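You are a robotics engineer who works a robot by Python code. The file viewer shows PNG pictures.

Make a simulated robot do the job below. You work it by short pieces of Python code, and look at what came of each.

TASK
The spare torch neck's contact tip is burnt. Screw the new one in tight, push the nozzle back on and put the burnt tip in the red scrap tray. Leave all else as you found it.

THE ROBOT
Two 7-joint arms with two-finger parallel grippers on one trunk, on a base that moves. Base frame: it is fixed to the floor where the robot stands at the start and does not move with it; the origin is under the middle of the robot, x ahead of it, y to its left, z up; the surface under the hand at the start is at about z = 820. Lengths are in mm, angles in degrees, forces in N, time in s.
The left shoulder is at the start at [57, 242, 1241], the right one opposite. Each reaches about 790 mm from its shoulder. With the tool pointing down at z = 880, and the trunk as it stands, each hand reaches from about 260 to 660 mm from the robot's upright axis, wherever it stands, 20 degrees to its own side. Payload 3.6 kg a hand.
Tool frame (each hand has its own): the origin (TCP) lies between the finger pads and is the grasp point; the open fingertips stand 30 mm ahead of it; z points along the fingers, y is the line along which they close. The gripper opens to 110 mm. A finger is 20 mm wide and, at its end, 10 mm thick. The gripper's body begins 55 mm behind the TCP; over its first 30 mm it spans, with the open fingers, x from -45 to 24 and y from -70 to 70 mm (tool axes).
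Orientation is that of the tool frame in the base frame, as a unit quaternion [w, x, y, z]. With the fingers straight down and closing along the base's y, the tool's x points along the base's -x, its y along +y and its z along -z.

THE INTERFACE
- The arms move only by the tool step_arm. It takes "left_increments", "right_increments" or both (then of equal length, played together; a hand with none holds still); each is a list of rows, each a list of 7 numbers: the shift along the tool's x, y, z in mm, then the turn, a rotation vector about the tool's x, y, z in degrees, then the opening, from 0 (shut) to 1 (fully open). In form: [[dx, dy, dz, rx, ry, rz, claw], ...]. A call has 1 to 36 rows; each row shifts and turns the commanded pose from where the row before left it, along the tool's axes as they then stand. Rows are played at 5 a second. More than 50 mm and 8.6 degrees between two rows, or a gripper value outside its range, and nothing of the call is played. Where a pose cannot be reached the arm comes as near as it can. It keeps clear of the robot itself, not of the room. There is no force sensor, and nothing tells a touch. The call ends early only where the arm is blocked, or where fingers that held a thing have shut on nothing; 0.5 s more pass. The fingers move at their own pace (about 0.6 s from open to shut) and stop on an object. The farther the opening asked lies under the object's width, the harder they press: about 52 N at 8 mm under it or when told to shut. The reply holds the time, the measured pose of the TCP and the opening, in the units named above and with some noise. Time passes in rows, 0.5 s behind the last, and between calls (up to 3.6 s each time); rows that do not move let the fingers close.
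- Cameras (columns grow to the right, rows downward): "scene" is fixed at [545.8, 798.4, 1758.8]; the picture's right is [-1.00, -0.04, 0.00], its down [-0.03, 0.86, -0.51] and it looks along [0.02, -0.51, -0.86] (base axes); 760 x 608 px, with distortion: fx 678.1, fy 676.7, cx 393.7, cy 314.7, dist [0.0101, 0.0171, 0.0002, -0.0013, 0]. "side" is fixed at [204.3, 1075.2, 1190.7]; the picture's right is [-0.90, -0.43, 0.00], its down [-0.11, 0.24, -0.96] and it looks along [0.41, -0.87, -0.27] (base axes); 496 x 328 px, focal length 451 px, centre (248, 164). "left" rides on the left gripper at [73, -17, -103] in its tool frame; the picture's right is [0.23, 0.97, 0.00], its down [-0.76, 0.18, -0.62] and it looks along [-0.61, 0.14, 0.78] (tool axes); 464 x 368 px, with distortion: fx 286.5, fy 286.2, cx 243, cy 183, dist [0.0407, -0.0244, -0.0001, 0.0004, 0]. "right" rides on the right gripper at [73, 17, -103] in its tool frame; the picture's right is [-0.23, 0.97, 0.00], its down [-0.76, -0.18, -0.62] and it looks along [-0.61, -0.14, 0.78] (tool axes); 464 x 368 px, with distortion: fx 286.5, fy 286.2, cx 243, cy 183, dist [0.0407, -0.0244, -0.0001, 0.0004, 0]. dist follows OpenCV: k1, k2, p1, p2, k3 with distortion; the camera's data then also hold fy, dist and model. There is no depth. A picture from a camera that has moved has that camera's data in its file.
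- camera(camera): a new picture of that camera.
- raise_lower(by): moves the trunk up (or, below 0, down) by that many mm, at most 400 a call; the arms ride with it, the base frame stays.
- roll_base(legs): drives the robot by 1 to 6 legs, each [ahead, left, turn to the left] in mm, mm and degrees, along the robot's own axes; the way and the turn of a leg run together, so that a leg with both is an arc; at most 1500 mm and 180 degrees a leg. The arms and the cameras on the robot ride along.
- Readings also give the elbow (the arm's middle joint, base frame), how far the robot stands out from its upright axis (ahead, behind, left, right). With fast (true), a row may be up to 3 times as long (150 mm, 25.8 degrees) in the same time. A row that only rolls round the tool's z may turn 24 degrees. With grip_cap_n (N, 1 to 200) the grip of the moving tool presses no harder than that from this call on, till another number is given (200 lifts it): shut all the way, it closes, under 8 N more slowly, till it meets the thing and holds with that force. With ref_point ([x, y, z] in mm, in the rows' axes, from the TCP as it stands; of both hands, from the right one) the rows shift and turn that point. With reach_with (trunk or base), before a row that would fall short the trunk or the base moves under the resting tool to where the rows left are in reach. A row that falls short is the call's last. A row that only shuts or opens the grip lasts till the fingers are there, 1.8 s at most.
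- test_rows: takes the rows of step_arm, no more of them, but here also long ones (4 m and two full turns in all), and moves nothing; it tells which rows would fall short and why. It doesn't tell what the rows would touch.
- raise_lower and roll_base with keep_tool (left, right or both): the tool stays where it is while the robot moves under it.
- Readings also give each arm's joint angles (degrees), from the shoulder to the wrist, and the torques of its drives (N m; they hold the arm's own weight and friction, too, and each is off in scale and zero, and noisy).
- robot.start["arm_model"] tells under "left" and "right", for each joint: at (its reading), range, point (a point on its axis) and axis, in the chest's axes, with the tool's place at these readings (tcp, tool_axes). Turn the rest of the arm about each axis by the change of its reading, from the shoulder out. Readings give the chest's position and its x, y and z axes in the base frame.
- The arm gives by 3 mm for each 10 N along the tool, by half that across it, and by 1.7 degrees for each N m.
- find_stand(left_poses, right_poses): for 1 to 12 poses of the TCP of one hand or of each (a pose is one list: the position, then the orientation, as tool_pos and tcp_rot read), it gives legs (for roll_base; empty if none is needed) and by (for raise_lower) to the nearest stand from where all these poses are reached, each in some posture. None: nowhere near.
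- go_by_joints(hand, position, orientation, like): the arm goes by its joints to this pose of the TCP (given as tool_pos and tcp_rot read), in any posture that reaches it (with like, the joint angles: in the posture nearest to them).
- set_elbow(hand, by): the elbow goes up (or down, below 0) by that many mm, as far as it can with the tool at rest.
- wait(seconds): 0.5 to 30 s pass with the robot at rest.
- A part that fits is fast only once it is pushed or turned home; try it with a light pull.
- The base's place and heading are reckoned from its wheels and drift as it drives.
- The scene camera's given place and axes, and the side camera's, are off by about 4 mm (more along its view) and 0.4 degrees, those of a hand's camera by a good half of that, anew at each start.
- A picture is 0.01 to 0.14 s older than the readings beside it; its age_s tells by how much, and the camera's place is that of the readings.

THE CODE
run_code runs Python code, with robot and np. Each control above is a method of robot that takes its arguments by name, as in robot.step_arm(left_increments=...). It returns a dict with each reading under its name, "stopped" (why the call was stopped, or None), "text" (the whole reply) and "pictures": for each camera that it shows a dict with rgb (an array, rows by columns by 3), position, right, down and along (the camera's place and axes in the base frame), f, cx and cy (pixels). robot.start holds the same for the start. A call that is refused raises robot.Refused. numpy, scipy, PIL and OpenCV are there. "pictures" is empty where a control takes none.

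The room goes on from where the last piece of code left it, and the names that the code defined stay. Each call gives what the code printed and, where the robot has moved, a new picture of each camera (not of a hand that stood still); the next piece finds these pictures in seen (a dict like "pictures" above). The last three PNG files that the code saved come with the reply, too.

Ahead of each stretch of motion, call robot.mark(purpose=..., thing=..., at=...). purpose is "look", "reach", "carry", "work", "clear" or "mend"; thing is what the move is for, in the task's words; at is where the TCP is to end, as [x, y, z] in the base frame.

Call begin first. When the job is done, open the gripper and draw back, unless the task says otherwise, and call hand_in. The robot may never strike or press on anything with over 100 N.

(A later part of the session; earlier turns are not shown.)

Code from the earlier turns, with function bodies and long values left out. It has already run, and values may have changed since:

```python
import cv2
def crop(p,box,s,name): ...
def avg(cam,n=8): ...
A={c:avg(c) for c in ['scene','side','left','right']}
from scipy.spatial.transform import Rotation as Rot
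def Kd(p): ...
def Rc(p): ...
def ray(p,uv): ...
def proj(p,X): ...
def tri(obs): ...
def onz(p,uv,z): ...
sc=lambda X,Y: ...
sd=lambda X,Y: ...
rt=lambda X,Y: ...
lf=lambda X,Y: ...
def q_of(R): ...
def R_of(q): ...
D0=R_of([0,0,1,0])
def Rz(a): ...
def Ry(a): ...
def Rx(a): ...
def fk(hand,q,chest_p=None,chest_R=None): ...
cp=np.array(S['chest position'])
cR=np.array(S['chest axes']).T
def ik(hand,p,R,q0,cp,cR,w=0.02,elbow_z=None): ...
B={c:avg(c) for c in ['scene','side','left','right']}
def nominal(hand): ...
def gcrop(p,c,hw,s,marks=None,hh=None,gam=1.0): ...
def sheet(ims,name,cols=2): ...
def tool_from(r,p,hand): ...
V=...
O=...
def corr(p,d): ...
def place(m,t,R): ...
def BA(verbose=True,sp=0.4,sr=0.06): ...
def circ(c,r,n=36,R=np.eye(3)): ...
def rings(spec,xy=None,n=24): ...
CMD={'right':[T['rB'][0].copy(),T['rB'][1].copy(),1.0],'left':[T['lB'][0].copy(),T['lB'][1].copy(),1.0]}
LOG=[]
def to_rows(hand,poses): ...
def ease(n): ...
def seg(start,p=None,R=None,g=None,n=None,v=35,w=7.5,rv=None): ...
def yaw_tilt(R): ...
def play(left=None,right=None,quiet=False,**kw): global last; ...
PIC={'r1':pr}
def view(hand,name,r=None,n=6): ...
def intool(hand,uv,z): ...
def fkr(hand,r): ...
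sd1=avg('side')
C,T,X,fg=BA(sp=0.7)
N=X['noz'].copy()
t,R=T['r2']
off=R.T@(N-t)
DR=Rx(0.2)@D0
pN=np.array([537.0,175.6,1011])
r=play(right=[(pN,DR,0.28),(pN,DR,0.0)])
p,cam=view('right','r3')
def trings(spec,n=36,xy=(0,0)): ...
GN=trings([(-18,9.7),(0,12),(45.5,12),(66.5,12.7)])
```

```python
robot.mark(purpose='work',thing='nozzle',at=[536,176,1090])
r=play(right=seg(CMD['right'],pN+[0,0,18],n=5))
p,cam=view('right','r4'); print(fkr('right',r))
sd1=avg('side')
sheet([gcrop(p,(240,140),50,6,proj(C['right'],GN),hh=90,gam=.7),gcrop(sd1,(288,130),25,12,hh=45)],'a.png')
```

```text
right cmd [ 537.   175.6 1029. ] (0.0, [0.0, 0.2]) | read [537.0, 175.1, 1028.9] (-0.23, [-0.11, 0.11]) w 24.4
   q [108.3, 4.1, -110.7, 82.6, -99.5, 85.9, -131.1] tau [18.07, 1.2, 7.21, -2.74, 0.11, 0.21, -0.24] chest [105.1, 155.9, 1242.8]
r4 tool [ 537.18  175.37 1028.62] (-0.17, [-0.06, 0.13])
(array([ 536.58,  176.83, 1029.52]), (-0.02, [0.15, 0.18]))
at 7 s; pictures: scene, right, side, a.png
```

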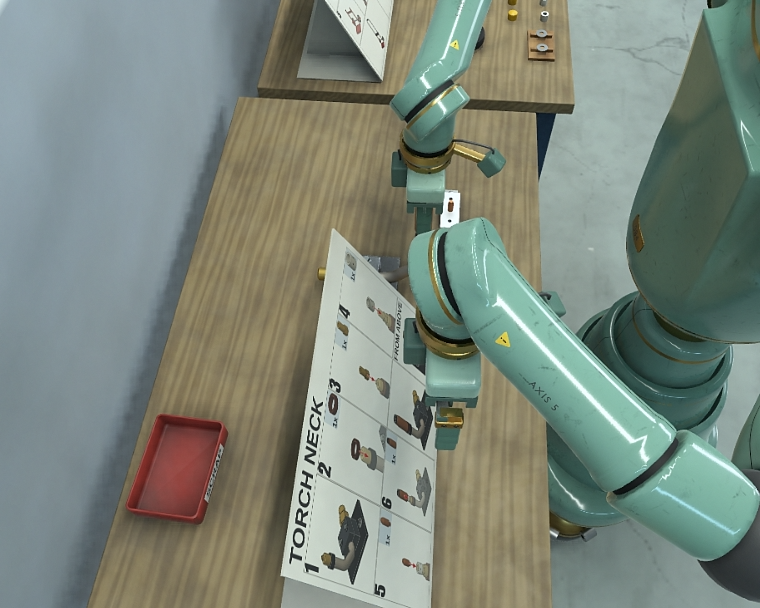

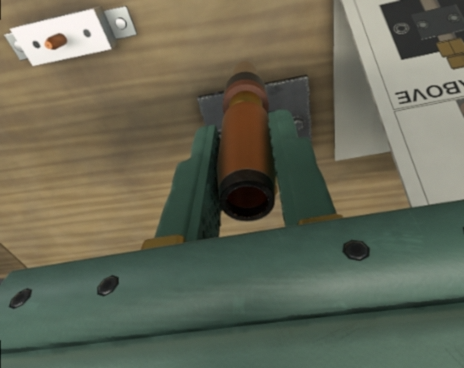

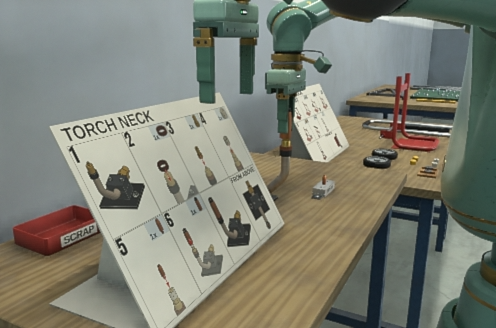

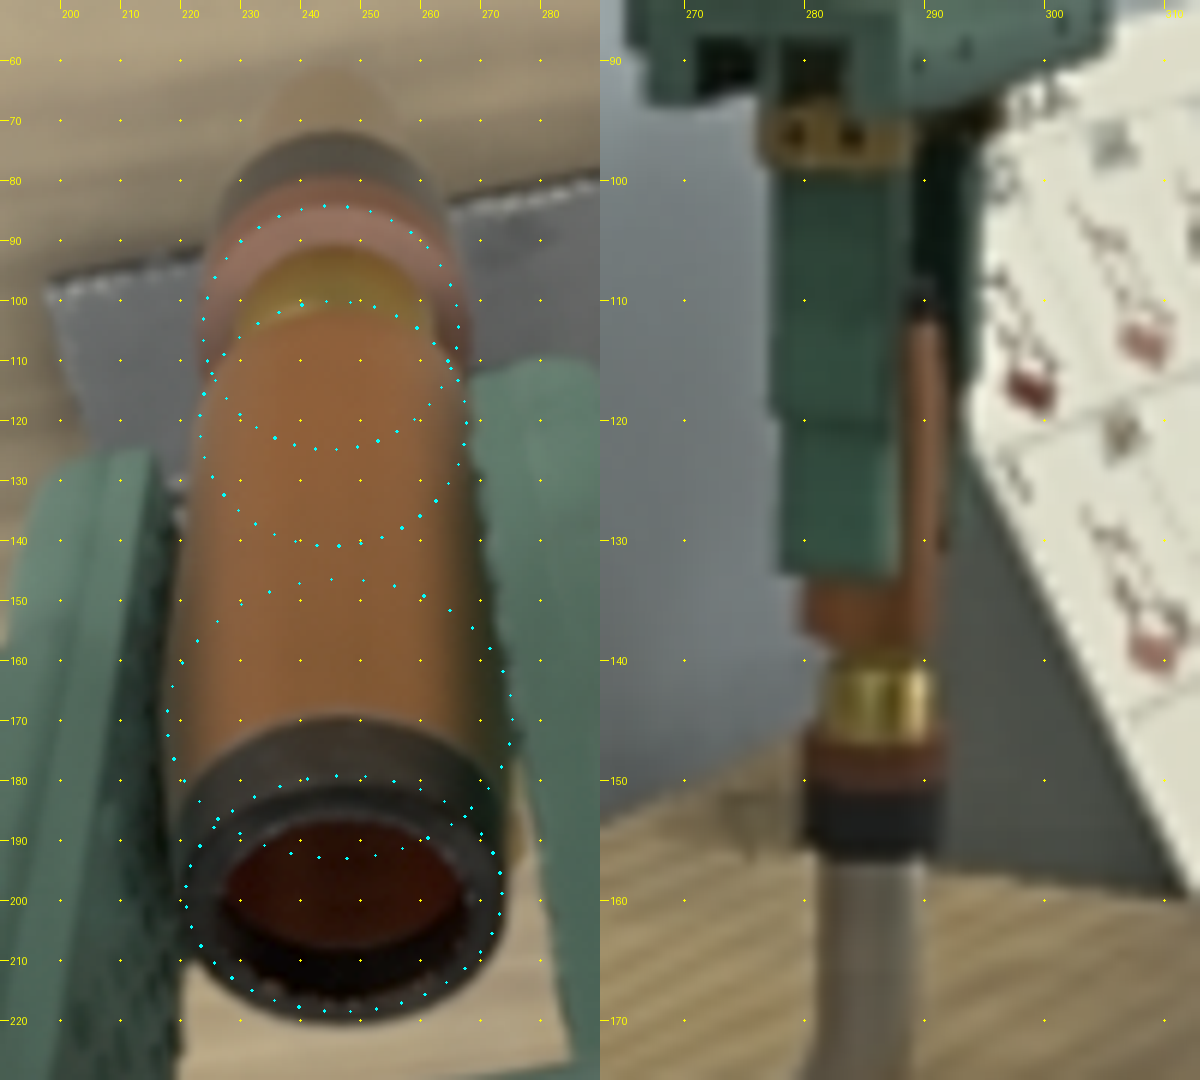

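```python
def rounded(pts,rad):
    pts=[np.array(p,float) for p in pts]; out=[pts[0]]
    rad=[rad]*(len(pts)-2) if np.isscalar(rad) else rad
    for a,b,c,rr in zip(pts,pts[1:],pts[2:],rad):
        l1,l2=np.linalg.norm(b-out[-1]),np.linalg.norm(c-b)
        p0=b+(a-b)/np.linalg.norm(a-b)*min(rr,l1); p2=b+(c-b)/l2*min(rr,l2*.9)
        for s in np.linspace(0,1,15): out.append((1-s)**2*p0+2*s*(1-s)*b+s*s*p2)
    out.append(pts[-1]); out=np.array(out)
    L=np.r_[0,np.cumsum(np.linalg.norm(np.diff(out,axis=0),axis=1))]
    return out,L
def path(start,pts,rad=30,R=None,rv=None,g=None,n=None,v=35,ramp=(2.5,2.5),rspan=(0,1),gspan=(0,1)):
    p0,R0,g0=start; g=g0 if g is None else g
    out,L=rounded([p0]+list(pts),rad)
    if rv is None: rv=np.zeros(3) if R is None else np.degrees(Rot.from_matrix(R0.T@R).as_rotvec())
    rv=np.array(rv,float)
    n=n or int(np.ceil(L[-1]/v+sum(ramp)/2))
    k=np.arange(n)+.5; w=np.minimum(1,np.minimum(k/ramp[0],(n-k)/ramp[1])); ss=np.cumsum(w)/w.sum()
    res=[]
    for s in ss:
        p=np.array([np.interp(s*L[-1],L,out[:,i]) for i in range(3)])
        a=np.clip((s-rspan[0])/(rspan[1]-rspan[0]),0,1); b=np.clip((s-gspan[0])/(gspan[1]-gspan[0]),0,1)
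        res.append((p,R0@Rot.from_rotvec(np.radians(rv*a)).as_matrix(),g0+(g-g0)*b))
    return res
def test(left=None,right=None):
    a={h+'_increments':to_rows(h,ps) for h,ps in (('left',left),('right',right)) if ps is not None}
    print(robot.test_rows(**a)['text'])
PK=np.array([425.,-45.])
ps=path(CMD['right'],[[535.5,176,1108],[PK[0],PK[1],1030],[PK[0],PK[1],871]],rad=[20,90],v=38,ramp=(4,3.5))
print(np.array([q[0] for q in ps]).round(1)); test(right=ps)
```

```text
[[ 536.9  175.6 1033.7]
 [ 536.6  175.7 1047.9]
 [ 536.2  175.8 1071.5]
 [ 532.8  170.4 1102.4]
 [ 516.5  138.  1094.6]
 [ 500.4  105.7 1083.2]
 [ 484.3   73.5 1071.8]
 [ 468.2   41.3 1060.5]
 [ 452.4    9.8 1047.1]
 [ 438.8  -17.5 1025. ]
 [ 429.5  -36.1  993.8]
 [ 425.4  -44.1  957.3]
 [ 425.   -45.   919.6]
 [ 425.   -45.   892.6]
 [ 425.   -45.   876.4]
 [ 425.   -45.   871. ]]
every row is in reach
at 7 s; pictures: scene, side
```

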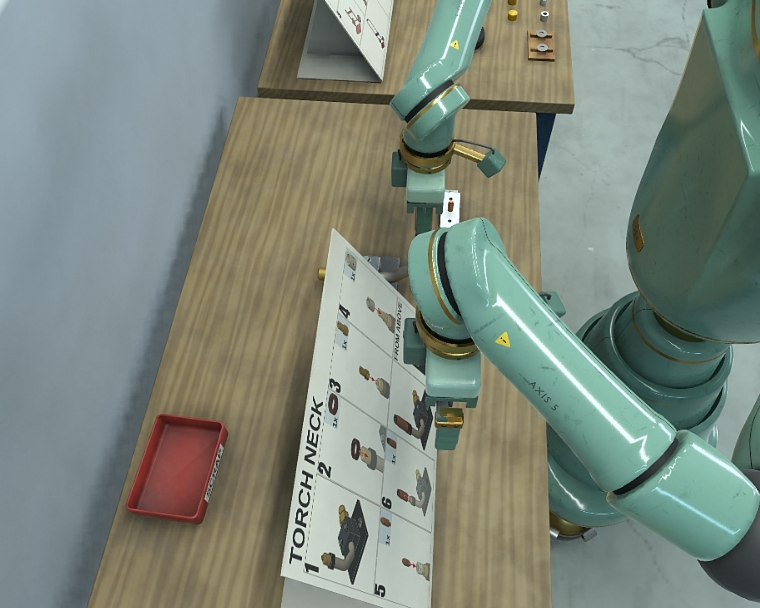

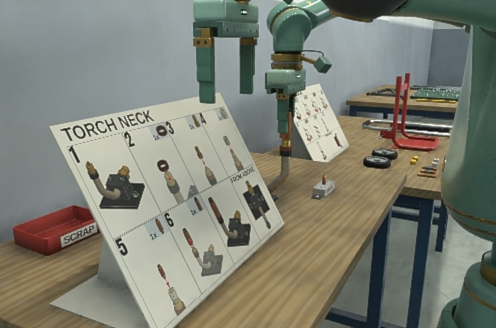

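```python
robot.mark(purpose='carry',thing='nozzle',at=[425,-45,864])
head=[(np.array(q,float),DR,0.0) for q in [[536.3,175.8,1033],[535.8,176,1044],[535.6,176.1,1060],[535.5,176.1,1078],[535.5,176.1,1094],[530,165,1101]]]
r=play(right=head+ps[4:])
p,cam=view('right','r5'); print(fkr('right',r)); print(r['right_elbow'])
sd1=avg('side'); sc1=avg('scene')
G=np.vstack([circ([PK[0],PK[1],z],12.3,24) for z in (820,)])
sheet([gcrop(sd1,(288,135),20,15,proj(C['sd'],[[N[0]+15,N[1],z] for z in range(960,1041,10)]),hh=25),gcrop(sd1,proj(C['sd'],[*PK,830])[0],20,15,proj(C['sd'],G),hh=25),gcrop(sc1,proj(C['sc'],[*PK,830])[0],25,12,proj(C['sc'],G),hh=25)],'a.png')
```

```text
right cmd [425. -45. 871.] (0.0, [0.0, 0.2]) | read [426.1, -45.1, 870.3] (-0.23, [-0.11, 0.0]) w 24.4
   q [95.9, 41.8, -127.8, 119.2, -128.9, 67.6, -115.2] tau [13.89, 0.02, 5.75, -0.2, 0.04, 0.05, -0.12] chest [104.6, 155.6, 1242.7]
r5 tool [426.75 -45.09 870.39] (-0.19, [-0.13, 0.06])
(array([425.41, -44.27, 870.6 ]), (-0.02, [-0.22, 0.09]))
[372.1, -279.9, 1220.6]
at 11 s; pictures: scene, right, side, a.png
```

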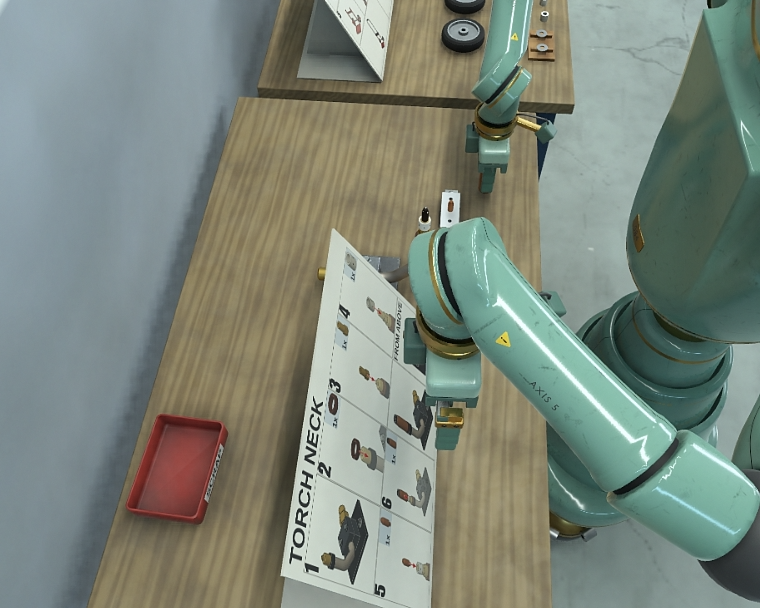

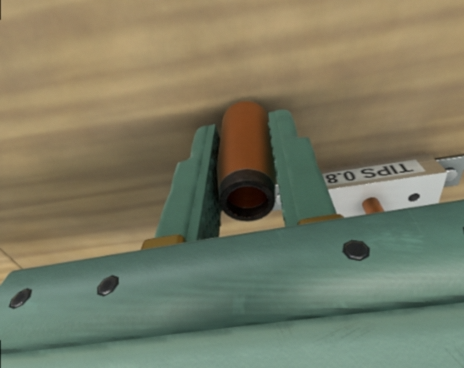

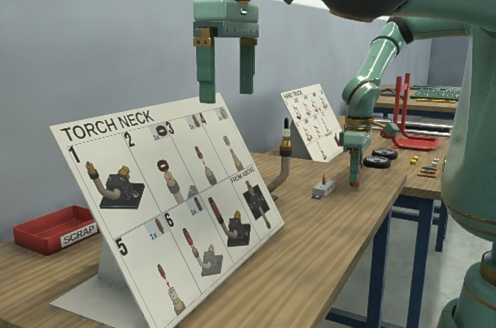

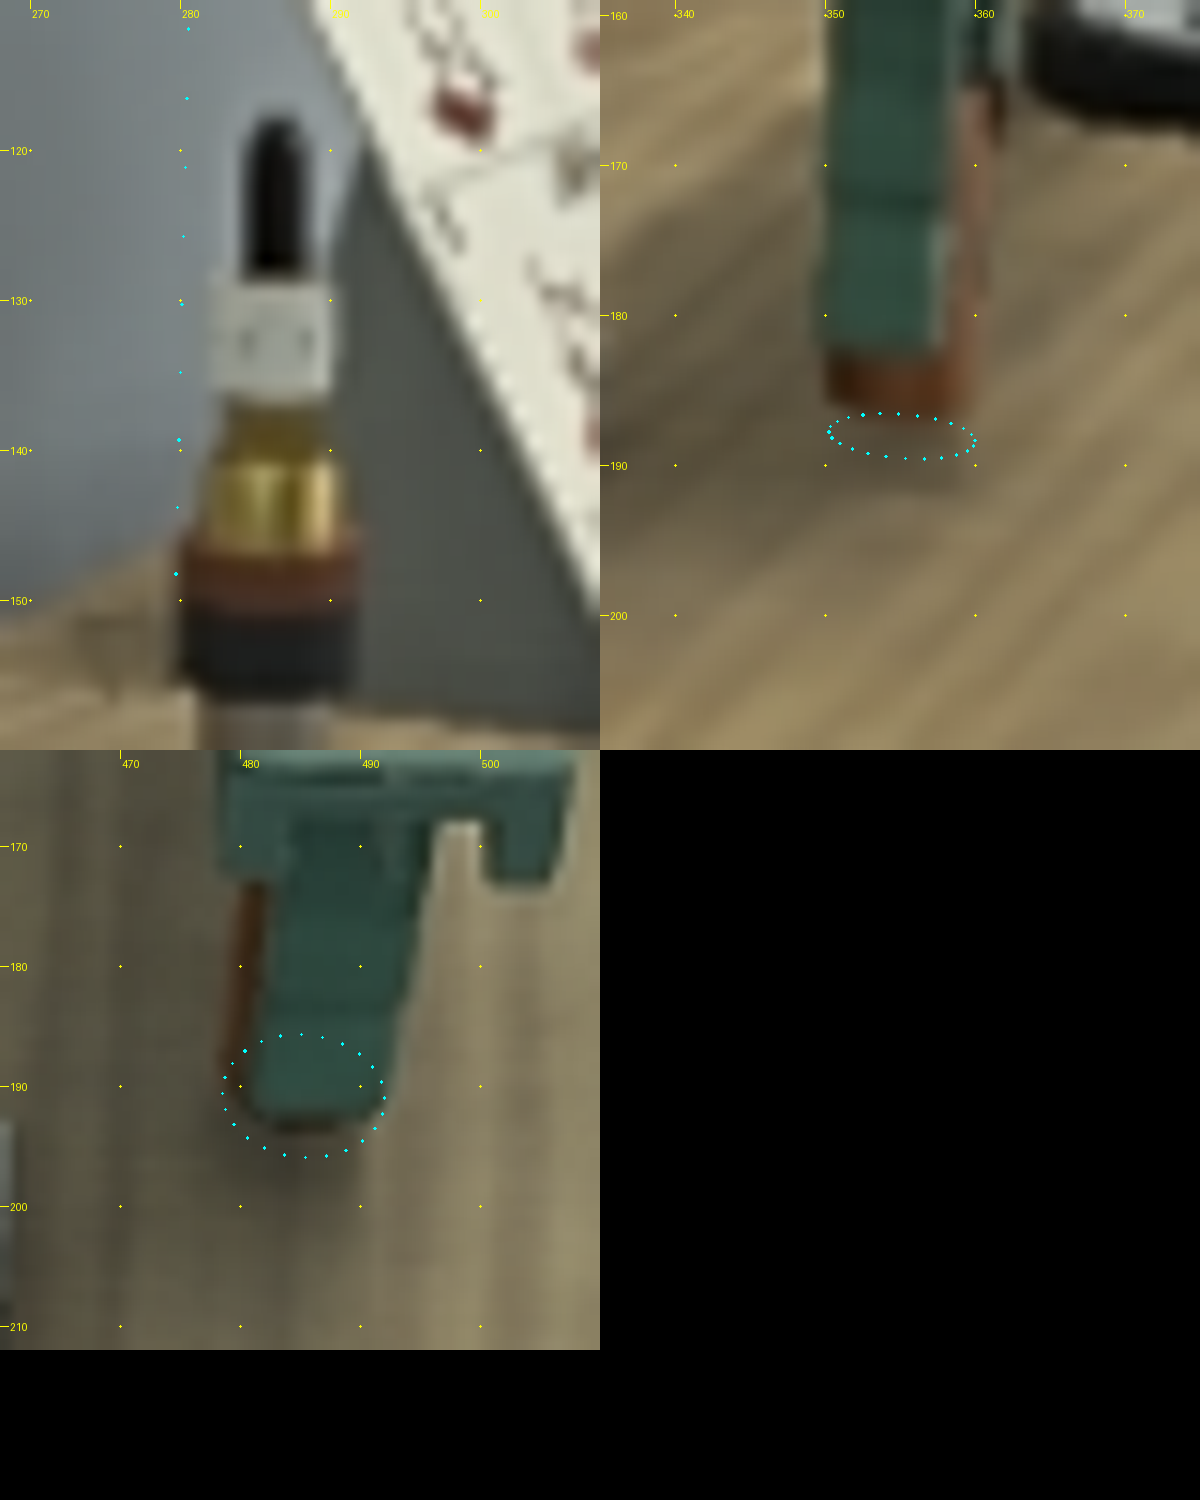

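```python
SD_old=sd1; SC_old=sc1
r=play(right=seg(CMD['right'],[PK[0],PK[1],863.5],n=3))
p,cam=view('right','r6'); print(fkr('right',r))
def gray(p): return cv2.cvtColor(p['rgb'],cv2.COLOR_RGB2GRAY).astype(np.float32)
def track(pa,pb,box,m=15):
    x0,y0,x1,y1=box; a=pa['rgb'][y0:y1,x0:x1].astype(np.float32)
    X0,Y0=max(0,x0-m),max(0,y0-m); b=pb['rgb'][Y0:y1+m,X0:x1+m].astype(np.float32)
    s=8; res=cv2.matchTemplate(cv2.resize(b,None,fx=s,fy=s,interpolation=cv2.INTER_CUBIC),cv2.resize(a,None,fx=s,fy=s,interpolation=cv2.INTER_CUBIC),cv2.TM_CCOEFF_NORMED)
    _,mx,_,l=cv2.minMaxLoc(res); return np.array([l[0]/s+X0-x0,l[1]/s+Y0-y0]),round(mx,3)
print('hole moved',track(PIC['r5'],p,(404,187,424,205)),'nozzle',track(PIC['r5'],p,(222,165,272,215)),track(PIC['r3'],p,(222,165,272,185)))
c5=place(C['right'],PIC['r5']['t'],PIC['r5']['R']); print('per mm',proj(c5,X['hole+']+[0,0,1])-proj(c5,X['hole+']),proj(c5,X['hole+']))
def jac(hand,r):
    q=np.array(r[hand+'_joint angles']); t0,R0,_=fk(hand,q,cp,cR); J=np.zeros((6,7))
    for i in range(7):
        d=np.zeros(7); d[i]=.1; t,R,_=fk(hand,q+d,cp,cR)
        J[:3,i]=(t-t0)/1000/np.radians(.1); J[3:,i]=Rot.from_matrix(R@np.linalg.inv(R0)).as_rotvec()/np.radians(.1)
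    return J
def force(hand,r,r0):
    d=np.array(r[hand+'_joint torques'])-np.array(r0[hand+'_joint torques']); w=1/np.array([.4,.3,.3,.25,.08,.08,.08])
    return np.linalg.lstsq(jac(hand,r)[:3].T*w[:,None],d*w,rcond=None)[0].round(1)
print('force by hand',force('right',r,LOG[-2][0]))
```

```text
right cmd [425.  -45.  863.5] (0.0, [0.0, 0.2]) | read [424.8, -44.6, 865.5] (-0.11, [-0.11, 0.0]) w 24.4
   q [95.0, 41.4, -127.9, 118.7, -129.6, 67.1, -114.6] tau [12.51, -0.47, 5.9, -0.56, 0.12, 0.02, -0.2] chest [104.6, 155.6, 1242.7]
r6 tool [424.41 -44.37 865.13] (-0.13, [-0.21, 0.1])
(array([424.37, -43.18, 864.83]), (0.01, [-0.19, 0.13]))
hole moved (array([3.875, 9.75 ]), 0.567) nozzle (array([0., 0.]), 0.986) (array([0.25 , 0.125]), 0.986)
per mm [[0.83581375 1.13586041]] [[418.43348973 198.59894208]]
force by hand [-0.1  0.7 -2.6]
at 12 s; pictures: scene, right, side
```

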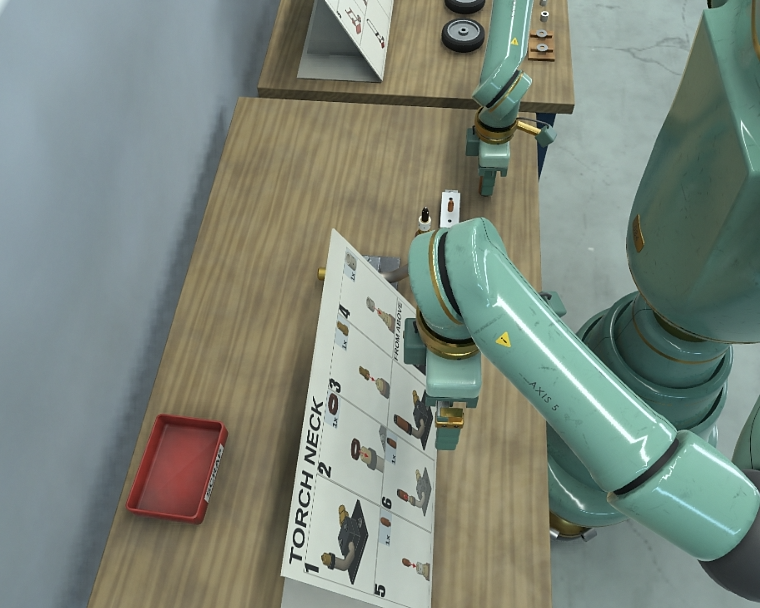

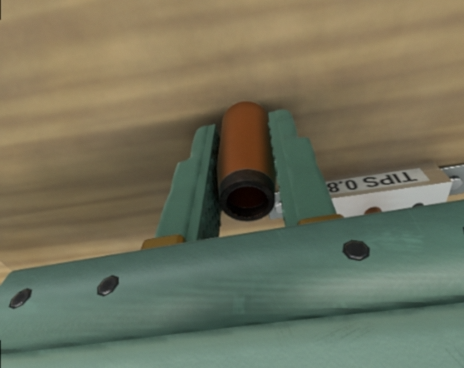

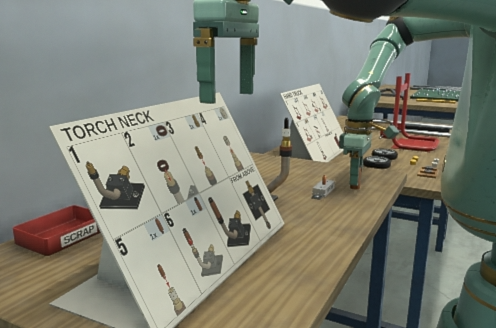

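```python
r=play(right=[(np.array([PK[0],PK[1],862.]),DR,0.0)])
p,cam=view('right','r7'); print(fkr('right',r))
print('force by hand',force('right',r,LOG[-3][0]),track(PIC['r6'],p,(350,172,420,192)),track(PIC['r6'],p,(222,165,272,215)))
```

```text
right cmd [425. -45. 862.] (0.0, [0.0, 0.2]) | read [424.4, -44.3, 864.2] (-0.11, [-0.11, 0.0]) w 24.4
   q [94.9, 41.4, -128.0, 118.6, -129.8, 67.0, -114.5] tau [12.69, -0.31, 5.33, -0.43, 0.22, 0.11, -0.21] chest [104.6, 155.6, 1242.8]
r7 tool [424.32 -44.28 864.22] (-0.09, [-0.15, 0.03])
(array([424.56, -43.8 , 863.87]), (-0.01, [-0.11, 0.08]))
force by hand [-0.7  0.2 -2.5] (array([0.625, 1.125]), 0.99) (array([0., 0.]), 0.999)
at 13 s; pictures: scene, side
```

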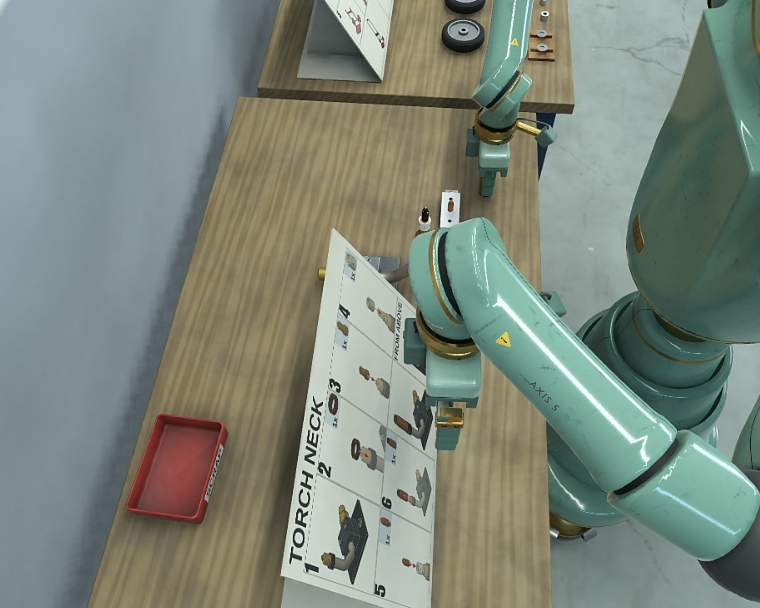

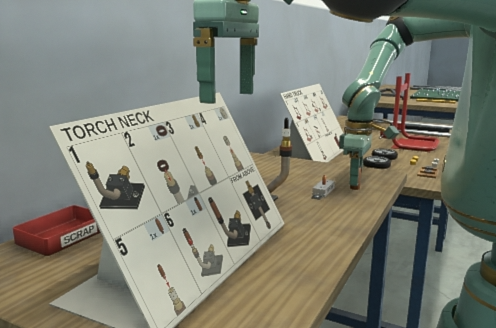

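```python
L=[]
for z in (820,816):
    for s in np.linspace(0,1,20): L.append([*(X['c--'][:2]*(1-s)+X['c-+'][:2]*s),z])
for s in np.linspace(0,1,20): L.append(X['c--']*(1-s)+X['c-+']*s)
sheet([gcrop(PIC['r5'],(390,185),70,8,proj(c5,L+[X['hole+']]),hh=40),gcrop(p,(390,185),70,8,proj(cam,L+[X['hole+']]),hh=40)],'a.png',1)
def sample(pic,camm,P_):
    uv=proj(camm,P_).astype(np.float32)-.5
    return cv2.remap(gray(pic),uv[:,0].reshape(-1,100),uv[:,1].reshape(-1,100),cv2.INTER_LINEAR)
gx,gy=np.meshgrid(np.linspace(530,640,100),np.linspace(-90,40,100))
for z in range(812,828):
    P_=np.c_[gx.ravel(),gy.ravel(),np.full(gx.size,z)]
    a=sample(A['right'],C['rA'],P_); b=sample(B['right'],C['rB'],P_); c_=sample(A['scene'],C['sc'],P_)
    hp=lambda a:(cv2.GaussianBlur(a,(0,0),1)-cv2.GaussianBlur(a,(0,0),5)).ravel()
    print(z,np.corrcoef(hp(a),hp(b))[0,1].round(3),np.corrcoef(hp(a),hp(c_))[0,1].round(3),np.corrcoef(hp(b),hp(c_))[0,1].round(3))
```

```text
812 0.797 -0.139 0.042
813 0.792 -0.07 0.1
814 0.769 0.011 0.152
815 0.733 0.1 0.193
816 0.695 0.193 0.228
817 0.661 0.285 0.255
818 0.635 0.37 0.277
819 0.618 0.447 0.299
820 0.607 0.502 0.314
821 0.603 0.535 0.325
822 0.601 0.547 0.333
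823 0.601 0.53 0.332
824 0.6 0.492 0.324
825 0.598 0.435 0.309
826 0.592 0.36 0.285
827 0.584 0.276 0.255
at 13 s; pictures: a.png
```

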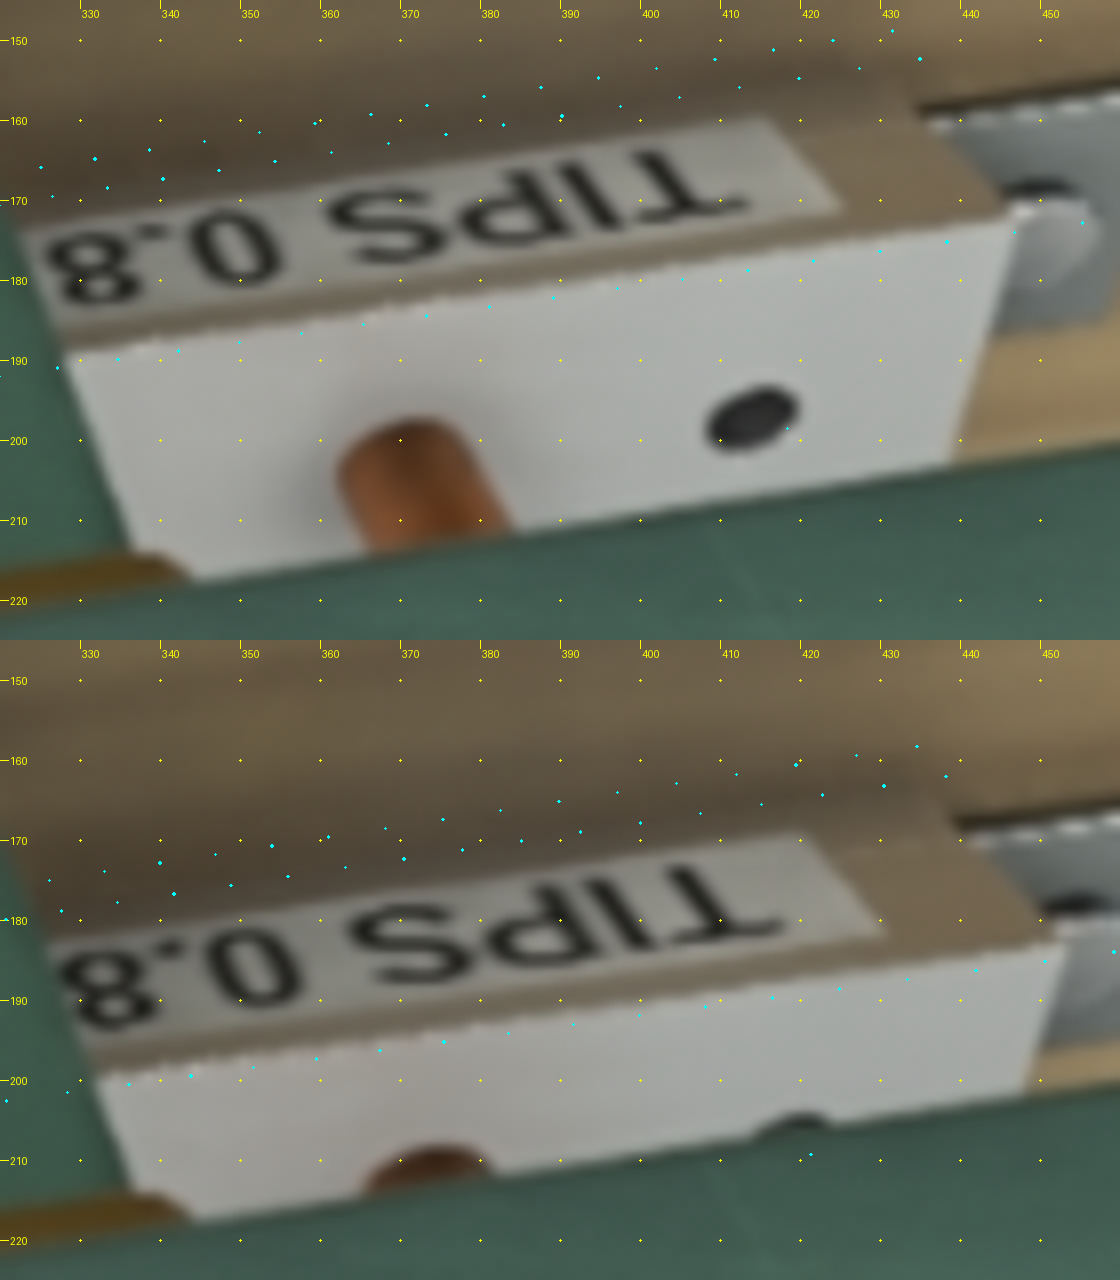

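```python
robot.mark(purpose='clear',thing='nozzle',at=[425,-45,930])
p0=CMD['right'][0]
ps=[(p0+[0,0,.5],DR,0.27),(p0+[0,0,1],DR,0.37),(p0+[0,0,2],DR,0.37)]
ps+=seg(ps[-1],[PK[0],PK[1],930],v=30)
r=play(right=ps)
p,cam=view('right','r8')
G=np.vstack([circ([424.5,-44.3,z],r_,24) for z,r_ in ((820,12.3),(883,9.7))])
gcrop(p,(245,110),50,8,proj(cam,G)).save('a.png')
robot.mark(purpose='reach',thing='burnt tip',at=[535,176,1038])
psl=path(CMD['left'],[[N[0],N[1]+20,1120],[N[0],N[1],1078]],rad=45,rv=[0,0,188],g=0.25,n=13)
print(np.round(to_rows('left',psl),1)); test(left=psl)
```

```text
right cmd [425. -45. 930.] (0.0, [0.0, 0.2]) | read [423.7, -45.5, 931.4] (-0.11, [-0.11, 0.0]) w 40.7
   q [104.7, 44.9, -125.9, 125.6, -123.1, 73.4, -118.6] tau [11.9, -1.22, 5.95, -1.21, 0.12, 0.16, -0.2] chest [104.6, 155.6, 1242.7]
r8 tool [424.76 -45.07 930.93] (-0.13, [-0.18, 0.04])
[[ -0.6  -6.3   0.4   0.    0.    3.5   1. ]
 [ -2.8 -18.7   1.1   0.    0.   10.6   0.9]
 [-10.4 -29.7   1.9   0.    0.   17.7   0.9]
 [-19.  -25.2   1.9   0.    0.   17.7   0.8]
 [-25.7 -18.2   1.9   0.    0.   17.7   0.7]
 [-30.   -9.5   1.9   0.    0.   17.7   0.7]
 [-31.5   0.1   1.9   0.    0.   17.7   0.6]
 [-30.    9.7   1.9   0.    0.   17.7   0.5]
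 [-25.6  18.4   1.9   0.    0.   17.7   0.4]
 [-18.5  24.7   5.7   0.    0.   17.7   0.4]
 [ -8.9  24.   17.8   0.    0.   17.7   0.3]
 [ -0.9  10.4  15.7   0.    0.   10.6   0.3]
 [  0.2   2.8   5.7   0.    0.    3.5   0.2]]
every row is in reach
at 15 s; pictures: scene, right, side, a.png
```

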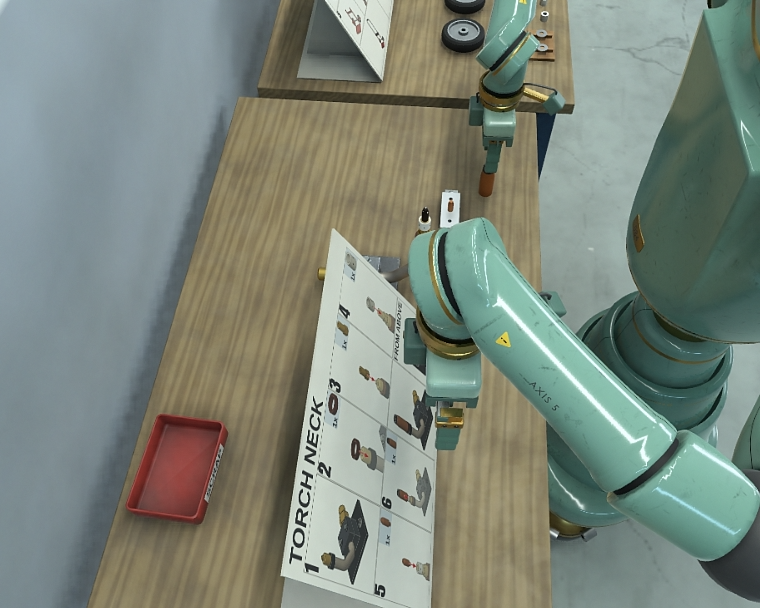

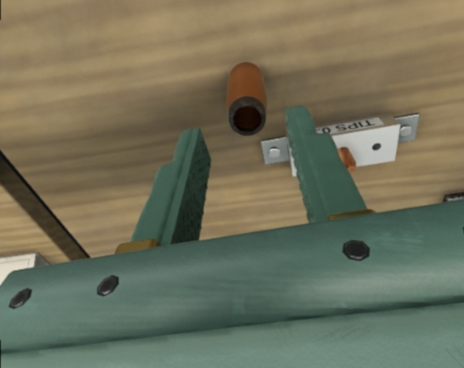

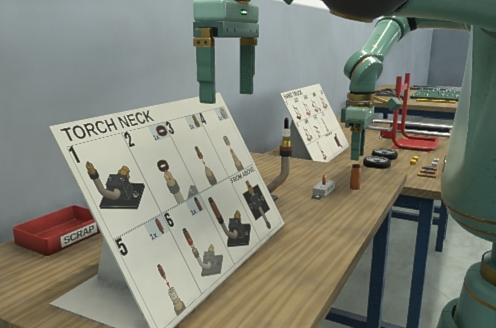

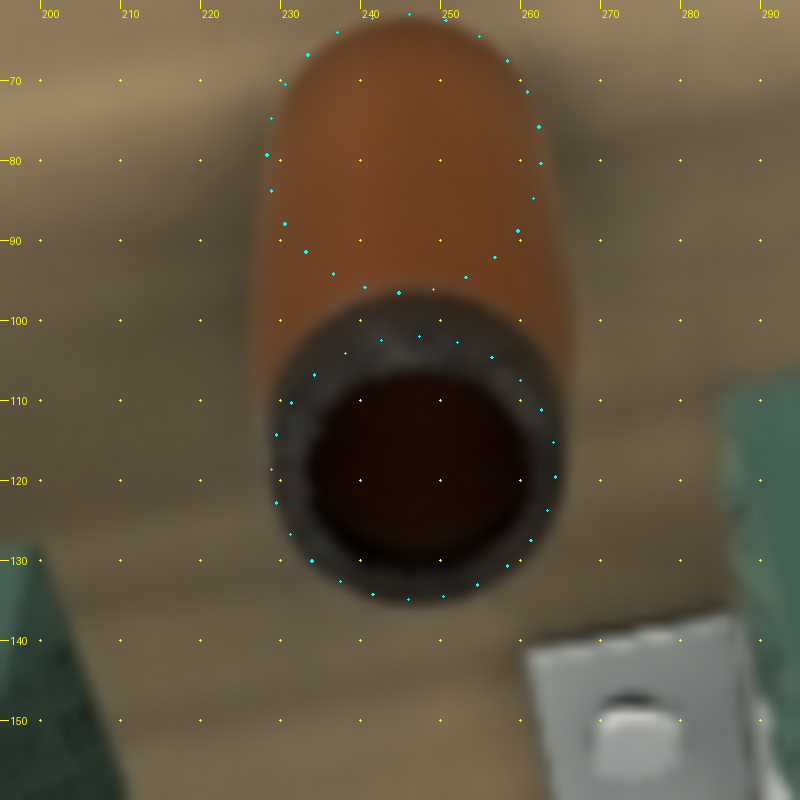

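```python
try:
    r=play(left=psl)
    print(r['text'])
except robot.Refused as e: print('refused',e)
```

```text
refused row 2 steps farther than a row can; nothing moved
at 15 s; pictures: scene, side
```

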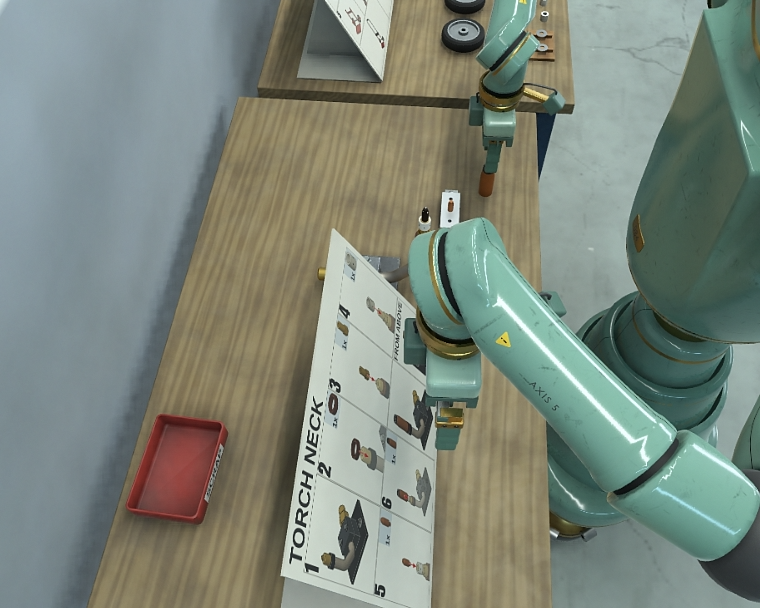

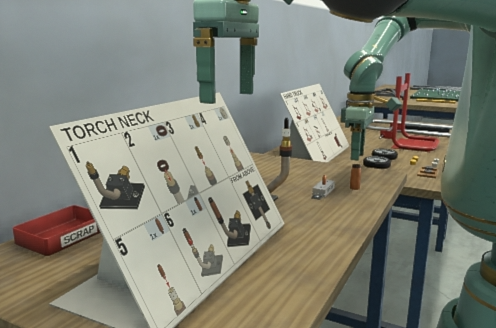

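```python
psl=path(CMD['left'],[[N[0],N[1]+20,1120],[N[0],N[1],1075]],rad=45,rv=[0,0,188],g=0.25,n=24,ramp=(2,2))
r=play(left=psl); print(r['text'])
p,cam=view('left','l1')
GT=rings([(1029,2.5),(1024,4.6),(1005.5,4.6),(1005.5,8.3),(967,12.7),(946,12.7)])
w=r['left_width']/2
FP=lambda w:[[9.57,-w-.2,29.87],[-9.57,-w-.2,29.87],[9.57,w+.2,29.87],[-9.57,w+.2,29.87]]
gcrop(p,(240,110),50,10,np.vstack([proj(cam,GT),proj(C['left'],FP(w))]),hh=60,gam=.6).save('a.png')
```

```text
left cmd [ 535.47  175.96 1075.  ] (172.01, [-0.02, 0.02]) | read [535.2, 176.9, 1075.0] (171.85, [0.0, -0.0]) w 28.1
   q [82.9, 12.0, -68.5, 90.1, 129.8, -138.8, -61.4] tau [12.62, -0.74, 7.77, 2.64, 0.05, 0.13, -0.03] chest [104.7, 155.2, 1243.1]
time_s: 21.0
left_tool_pos: [535.2, 176.9, 1075.0]
left_tcp_rot: [0.0, 0.997, -0.071, 0.0]
left_width: 28.1
left_joint angles: [82.9, 12.0, -68.5, 90.1, 129.8, -138.8, -61.4]
left_joint torques: [12.62, -0.74, 7.77, 2.64, 0.05, 0.13, -0.03]
left_elbow: [427.0, 434.6, 1181.8]
right_tool_pos: [423.8, -45.7, 931.1]
right_tcp_rot: [-0.001, 0.001, 1.0, 0.0]
right_width: 40.7
right_joint angles: [104.6, 44.8, -126.0, 125.5, -123.2, 73.3, -118.6]
right_joint torques: [12.76, -0.61, 5.95, -1.04, 0.11, 0.12, -0.2]
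right_elbow: [359.2, -293.6, 1263.1]
left joints allow a turn about the tool's z of: [120.0, -290.0]
trunk travel left (down, up): [-356.0, 407.0]
robot x, y, heading: [66.6, 153.9, -0.1]
stands out: [569.0, 323.0, 348.0, 519.0]
chest position: [104.7, 155.2, 1243.1]
chest axes: [[0.9948, -0.0015, -0.1019], [0.0015, 1.0, 0.0001], [0.1019, -0.0003, 0.9948]]
l1 tool [ 534.69  177.91 1075.42] (171.82, [-0.01, -0.02])
at 21 s; pictures: scene, left, side, a.png
```

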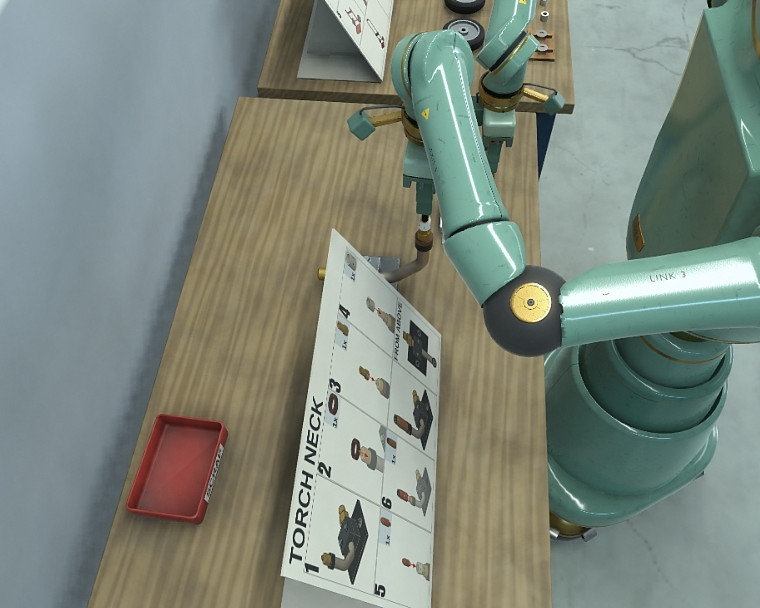

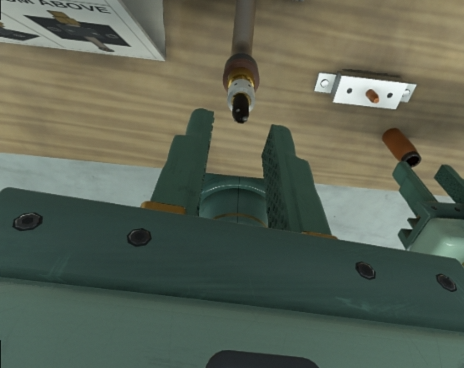

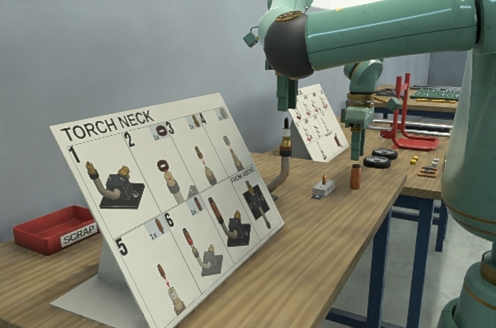

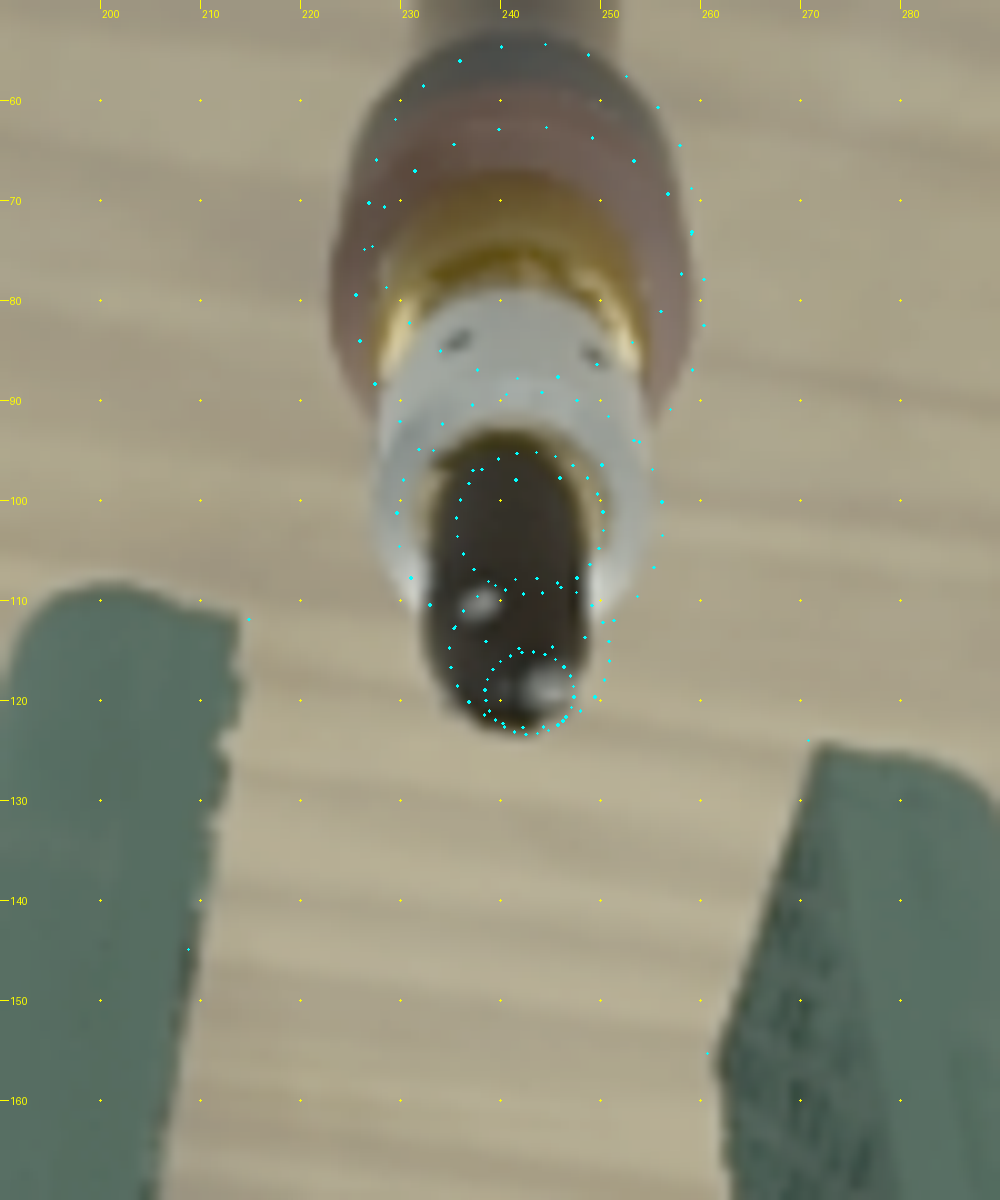

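```python
o=intool('left',(240.7,100.3),69.9); dw=CMD['left'][1]@[o[0],o[1],0]; print(o,dw)
tgt=CMD['left'][0]+dw; tgt[2]=1039.5
psl=path(CMD['left'],[tgt],rv=[0,0,90],g=0.2,n=12,ramp=(1,1.5))
r=play(left=psl); print(r['text'].split('joints allow')[1][:60], r['left_elbow'])
p,cam=view('left','l2')
w=r['left_width']/2
def tipmodel(z0,xy=(0,0)): # z0: diffuser top in tool z
    return trings([(z0-23.5,2.5),(z0-18.5,4.7),(z0,4.7),(z0,8.3),(z0+38.5,12.7),(z0+59.5,12.7)],24,xy)
sd1=avg('side'); sc1=avg('scene')
sheet([gcrop(p,(240,130),40,8,np.vstack([proj(C['left'],tipmodel(34.3)),proj(C['left'],FP(w))]),hh=60,gam=.6),gcrop(sd1,(287,130),20,16,hh=30)],'a.png')
gcrop(sc1,(425,220),25,16,hh=30).save('b.png')
```

```text
[ 2.08  0.09 69.9 ] [ 2.04729639 -0.37825466 -0.00094864]
left cmd [ 537.52  175.58 1039.5 ] (82.01, [-0.02, 0.02]) | read [536.2, 176.0, 1039.9] (81.89, [0.0, 0.0]) w 21.9
   q [74.2, 10.1, -63.3, 89.7, 124.1, -144.1, -150.8] tau [11.85, -2.49, 7.71, 3.62, 0.05, 0.02, -0.09] chest [104.8, 155.3, 1242.7]
 a turn about the tool's z of: [30.0, -360.0]
trunk travel l [417.8, 423.8, 1136.4]
l2 tool [ 536.51  176.41 1039.52] (81.87, [-0.03, 0.01])
at 24 s; pictures: scene, left, side, a.png, b.png
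```

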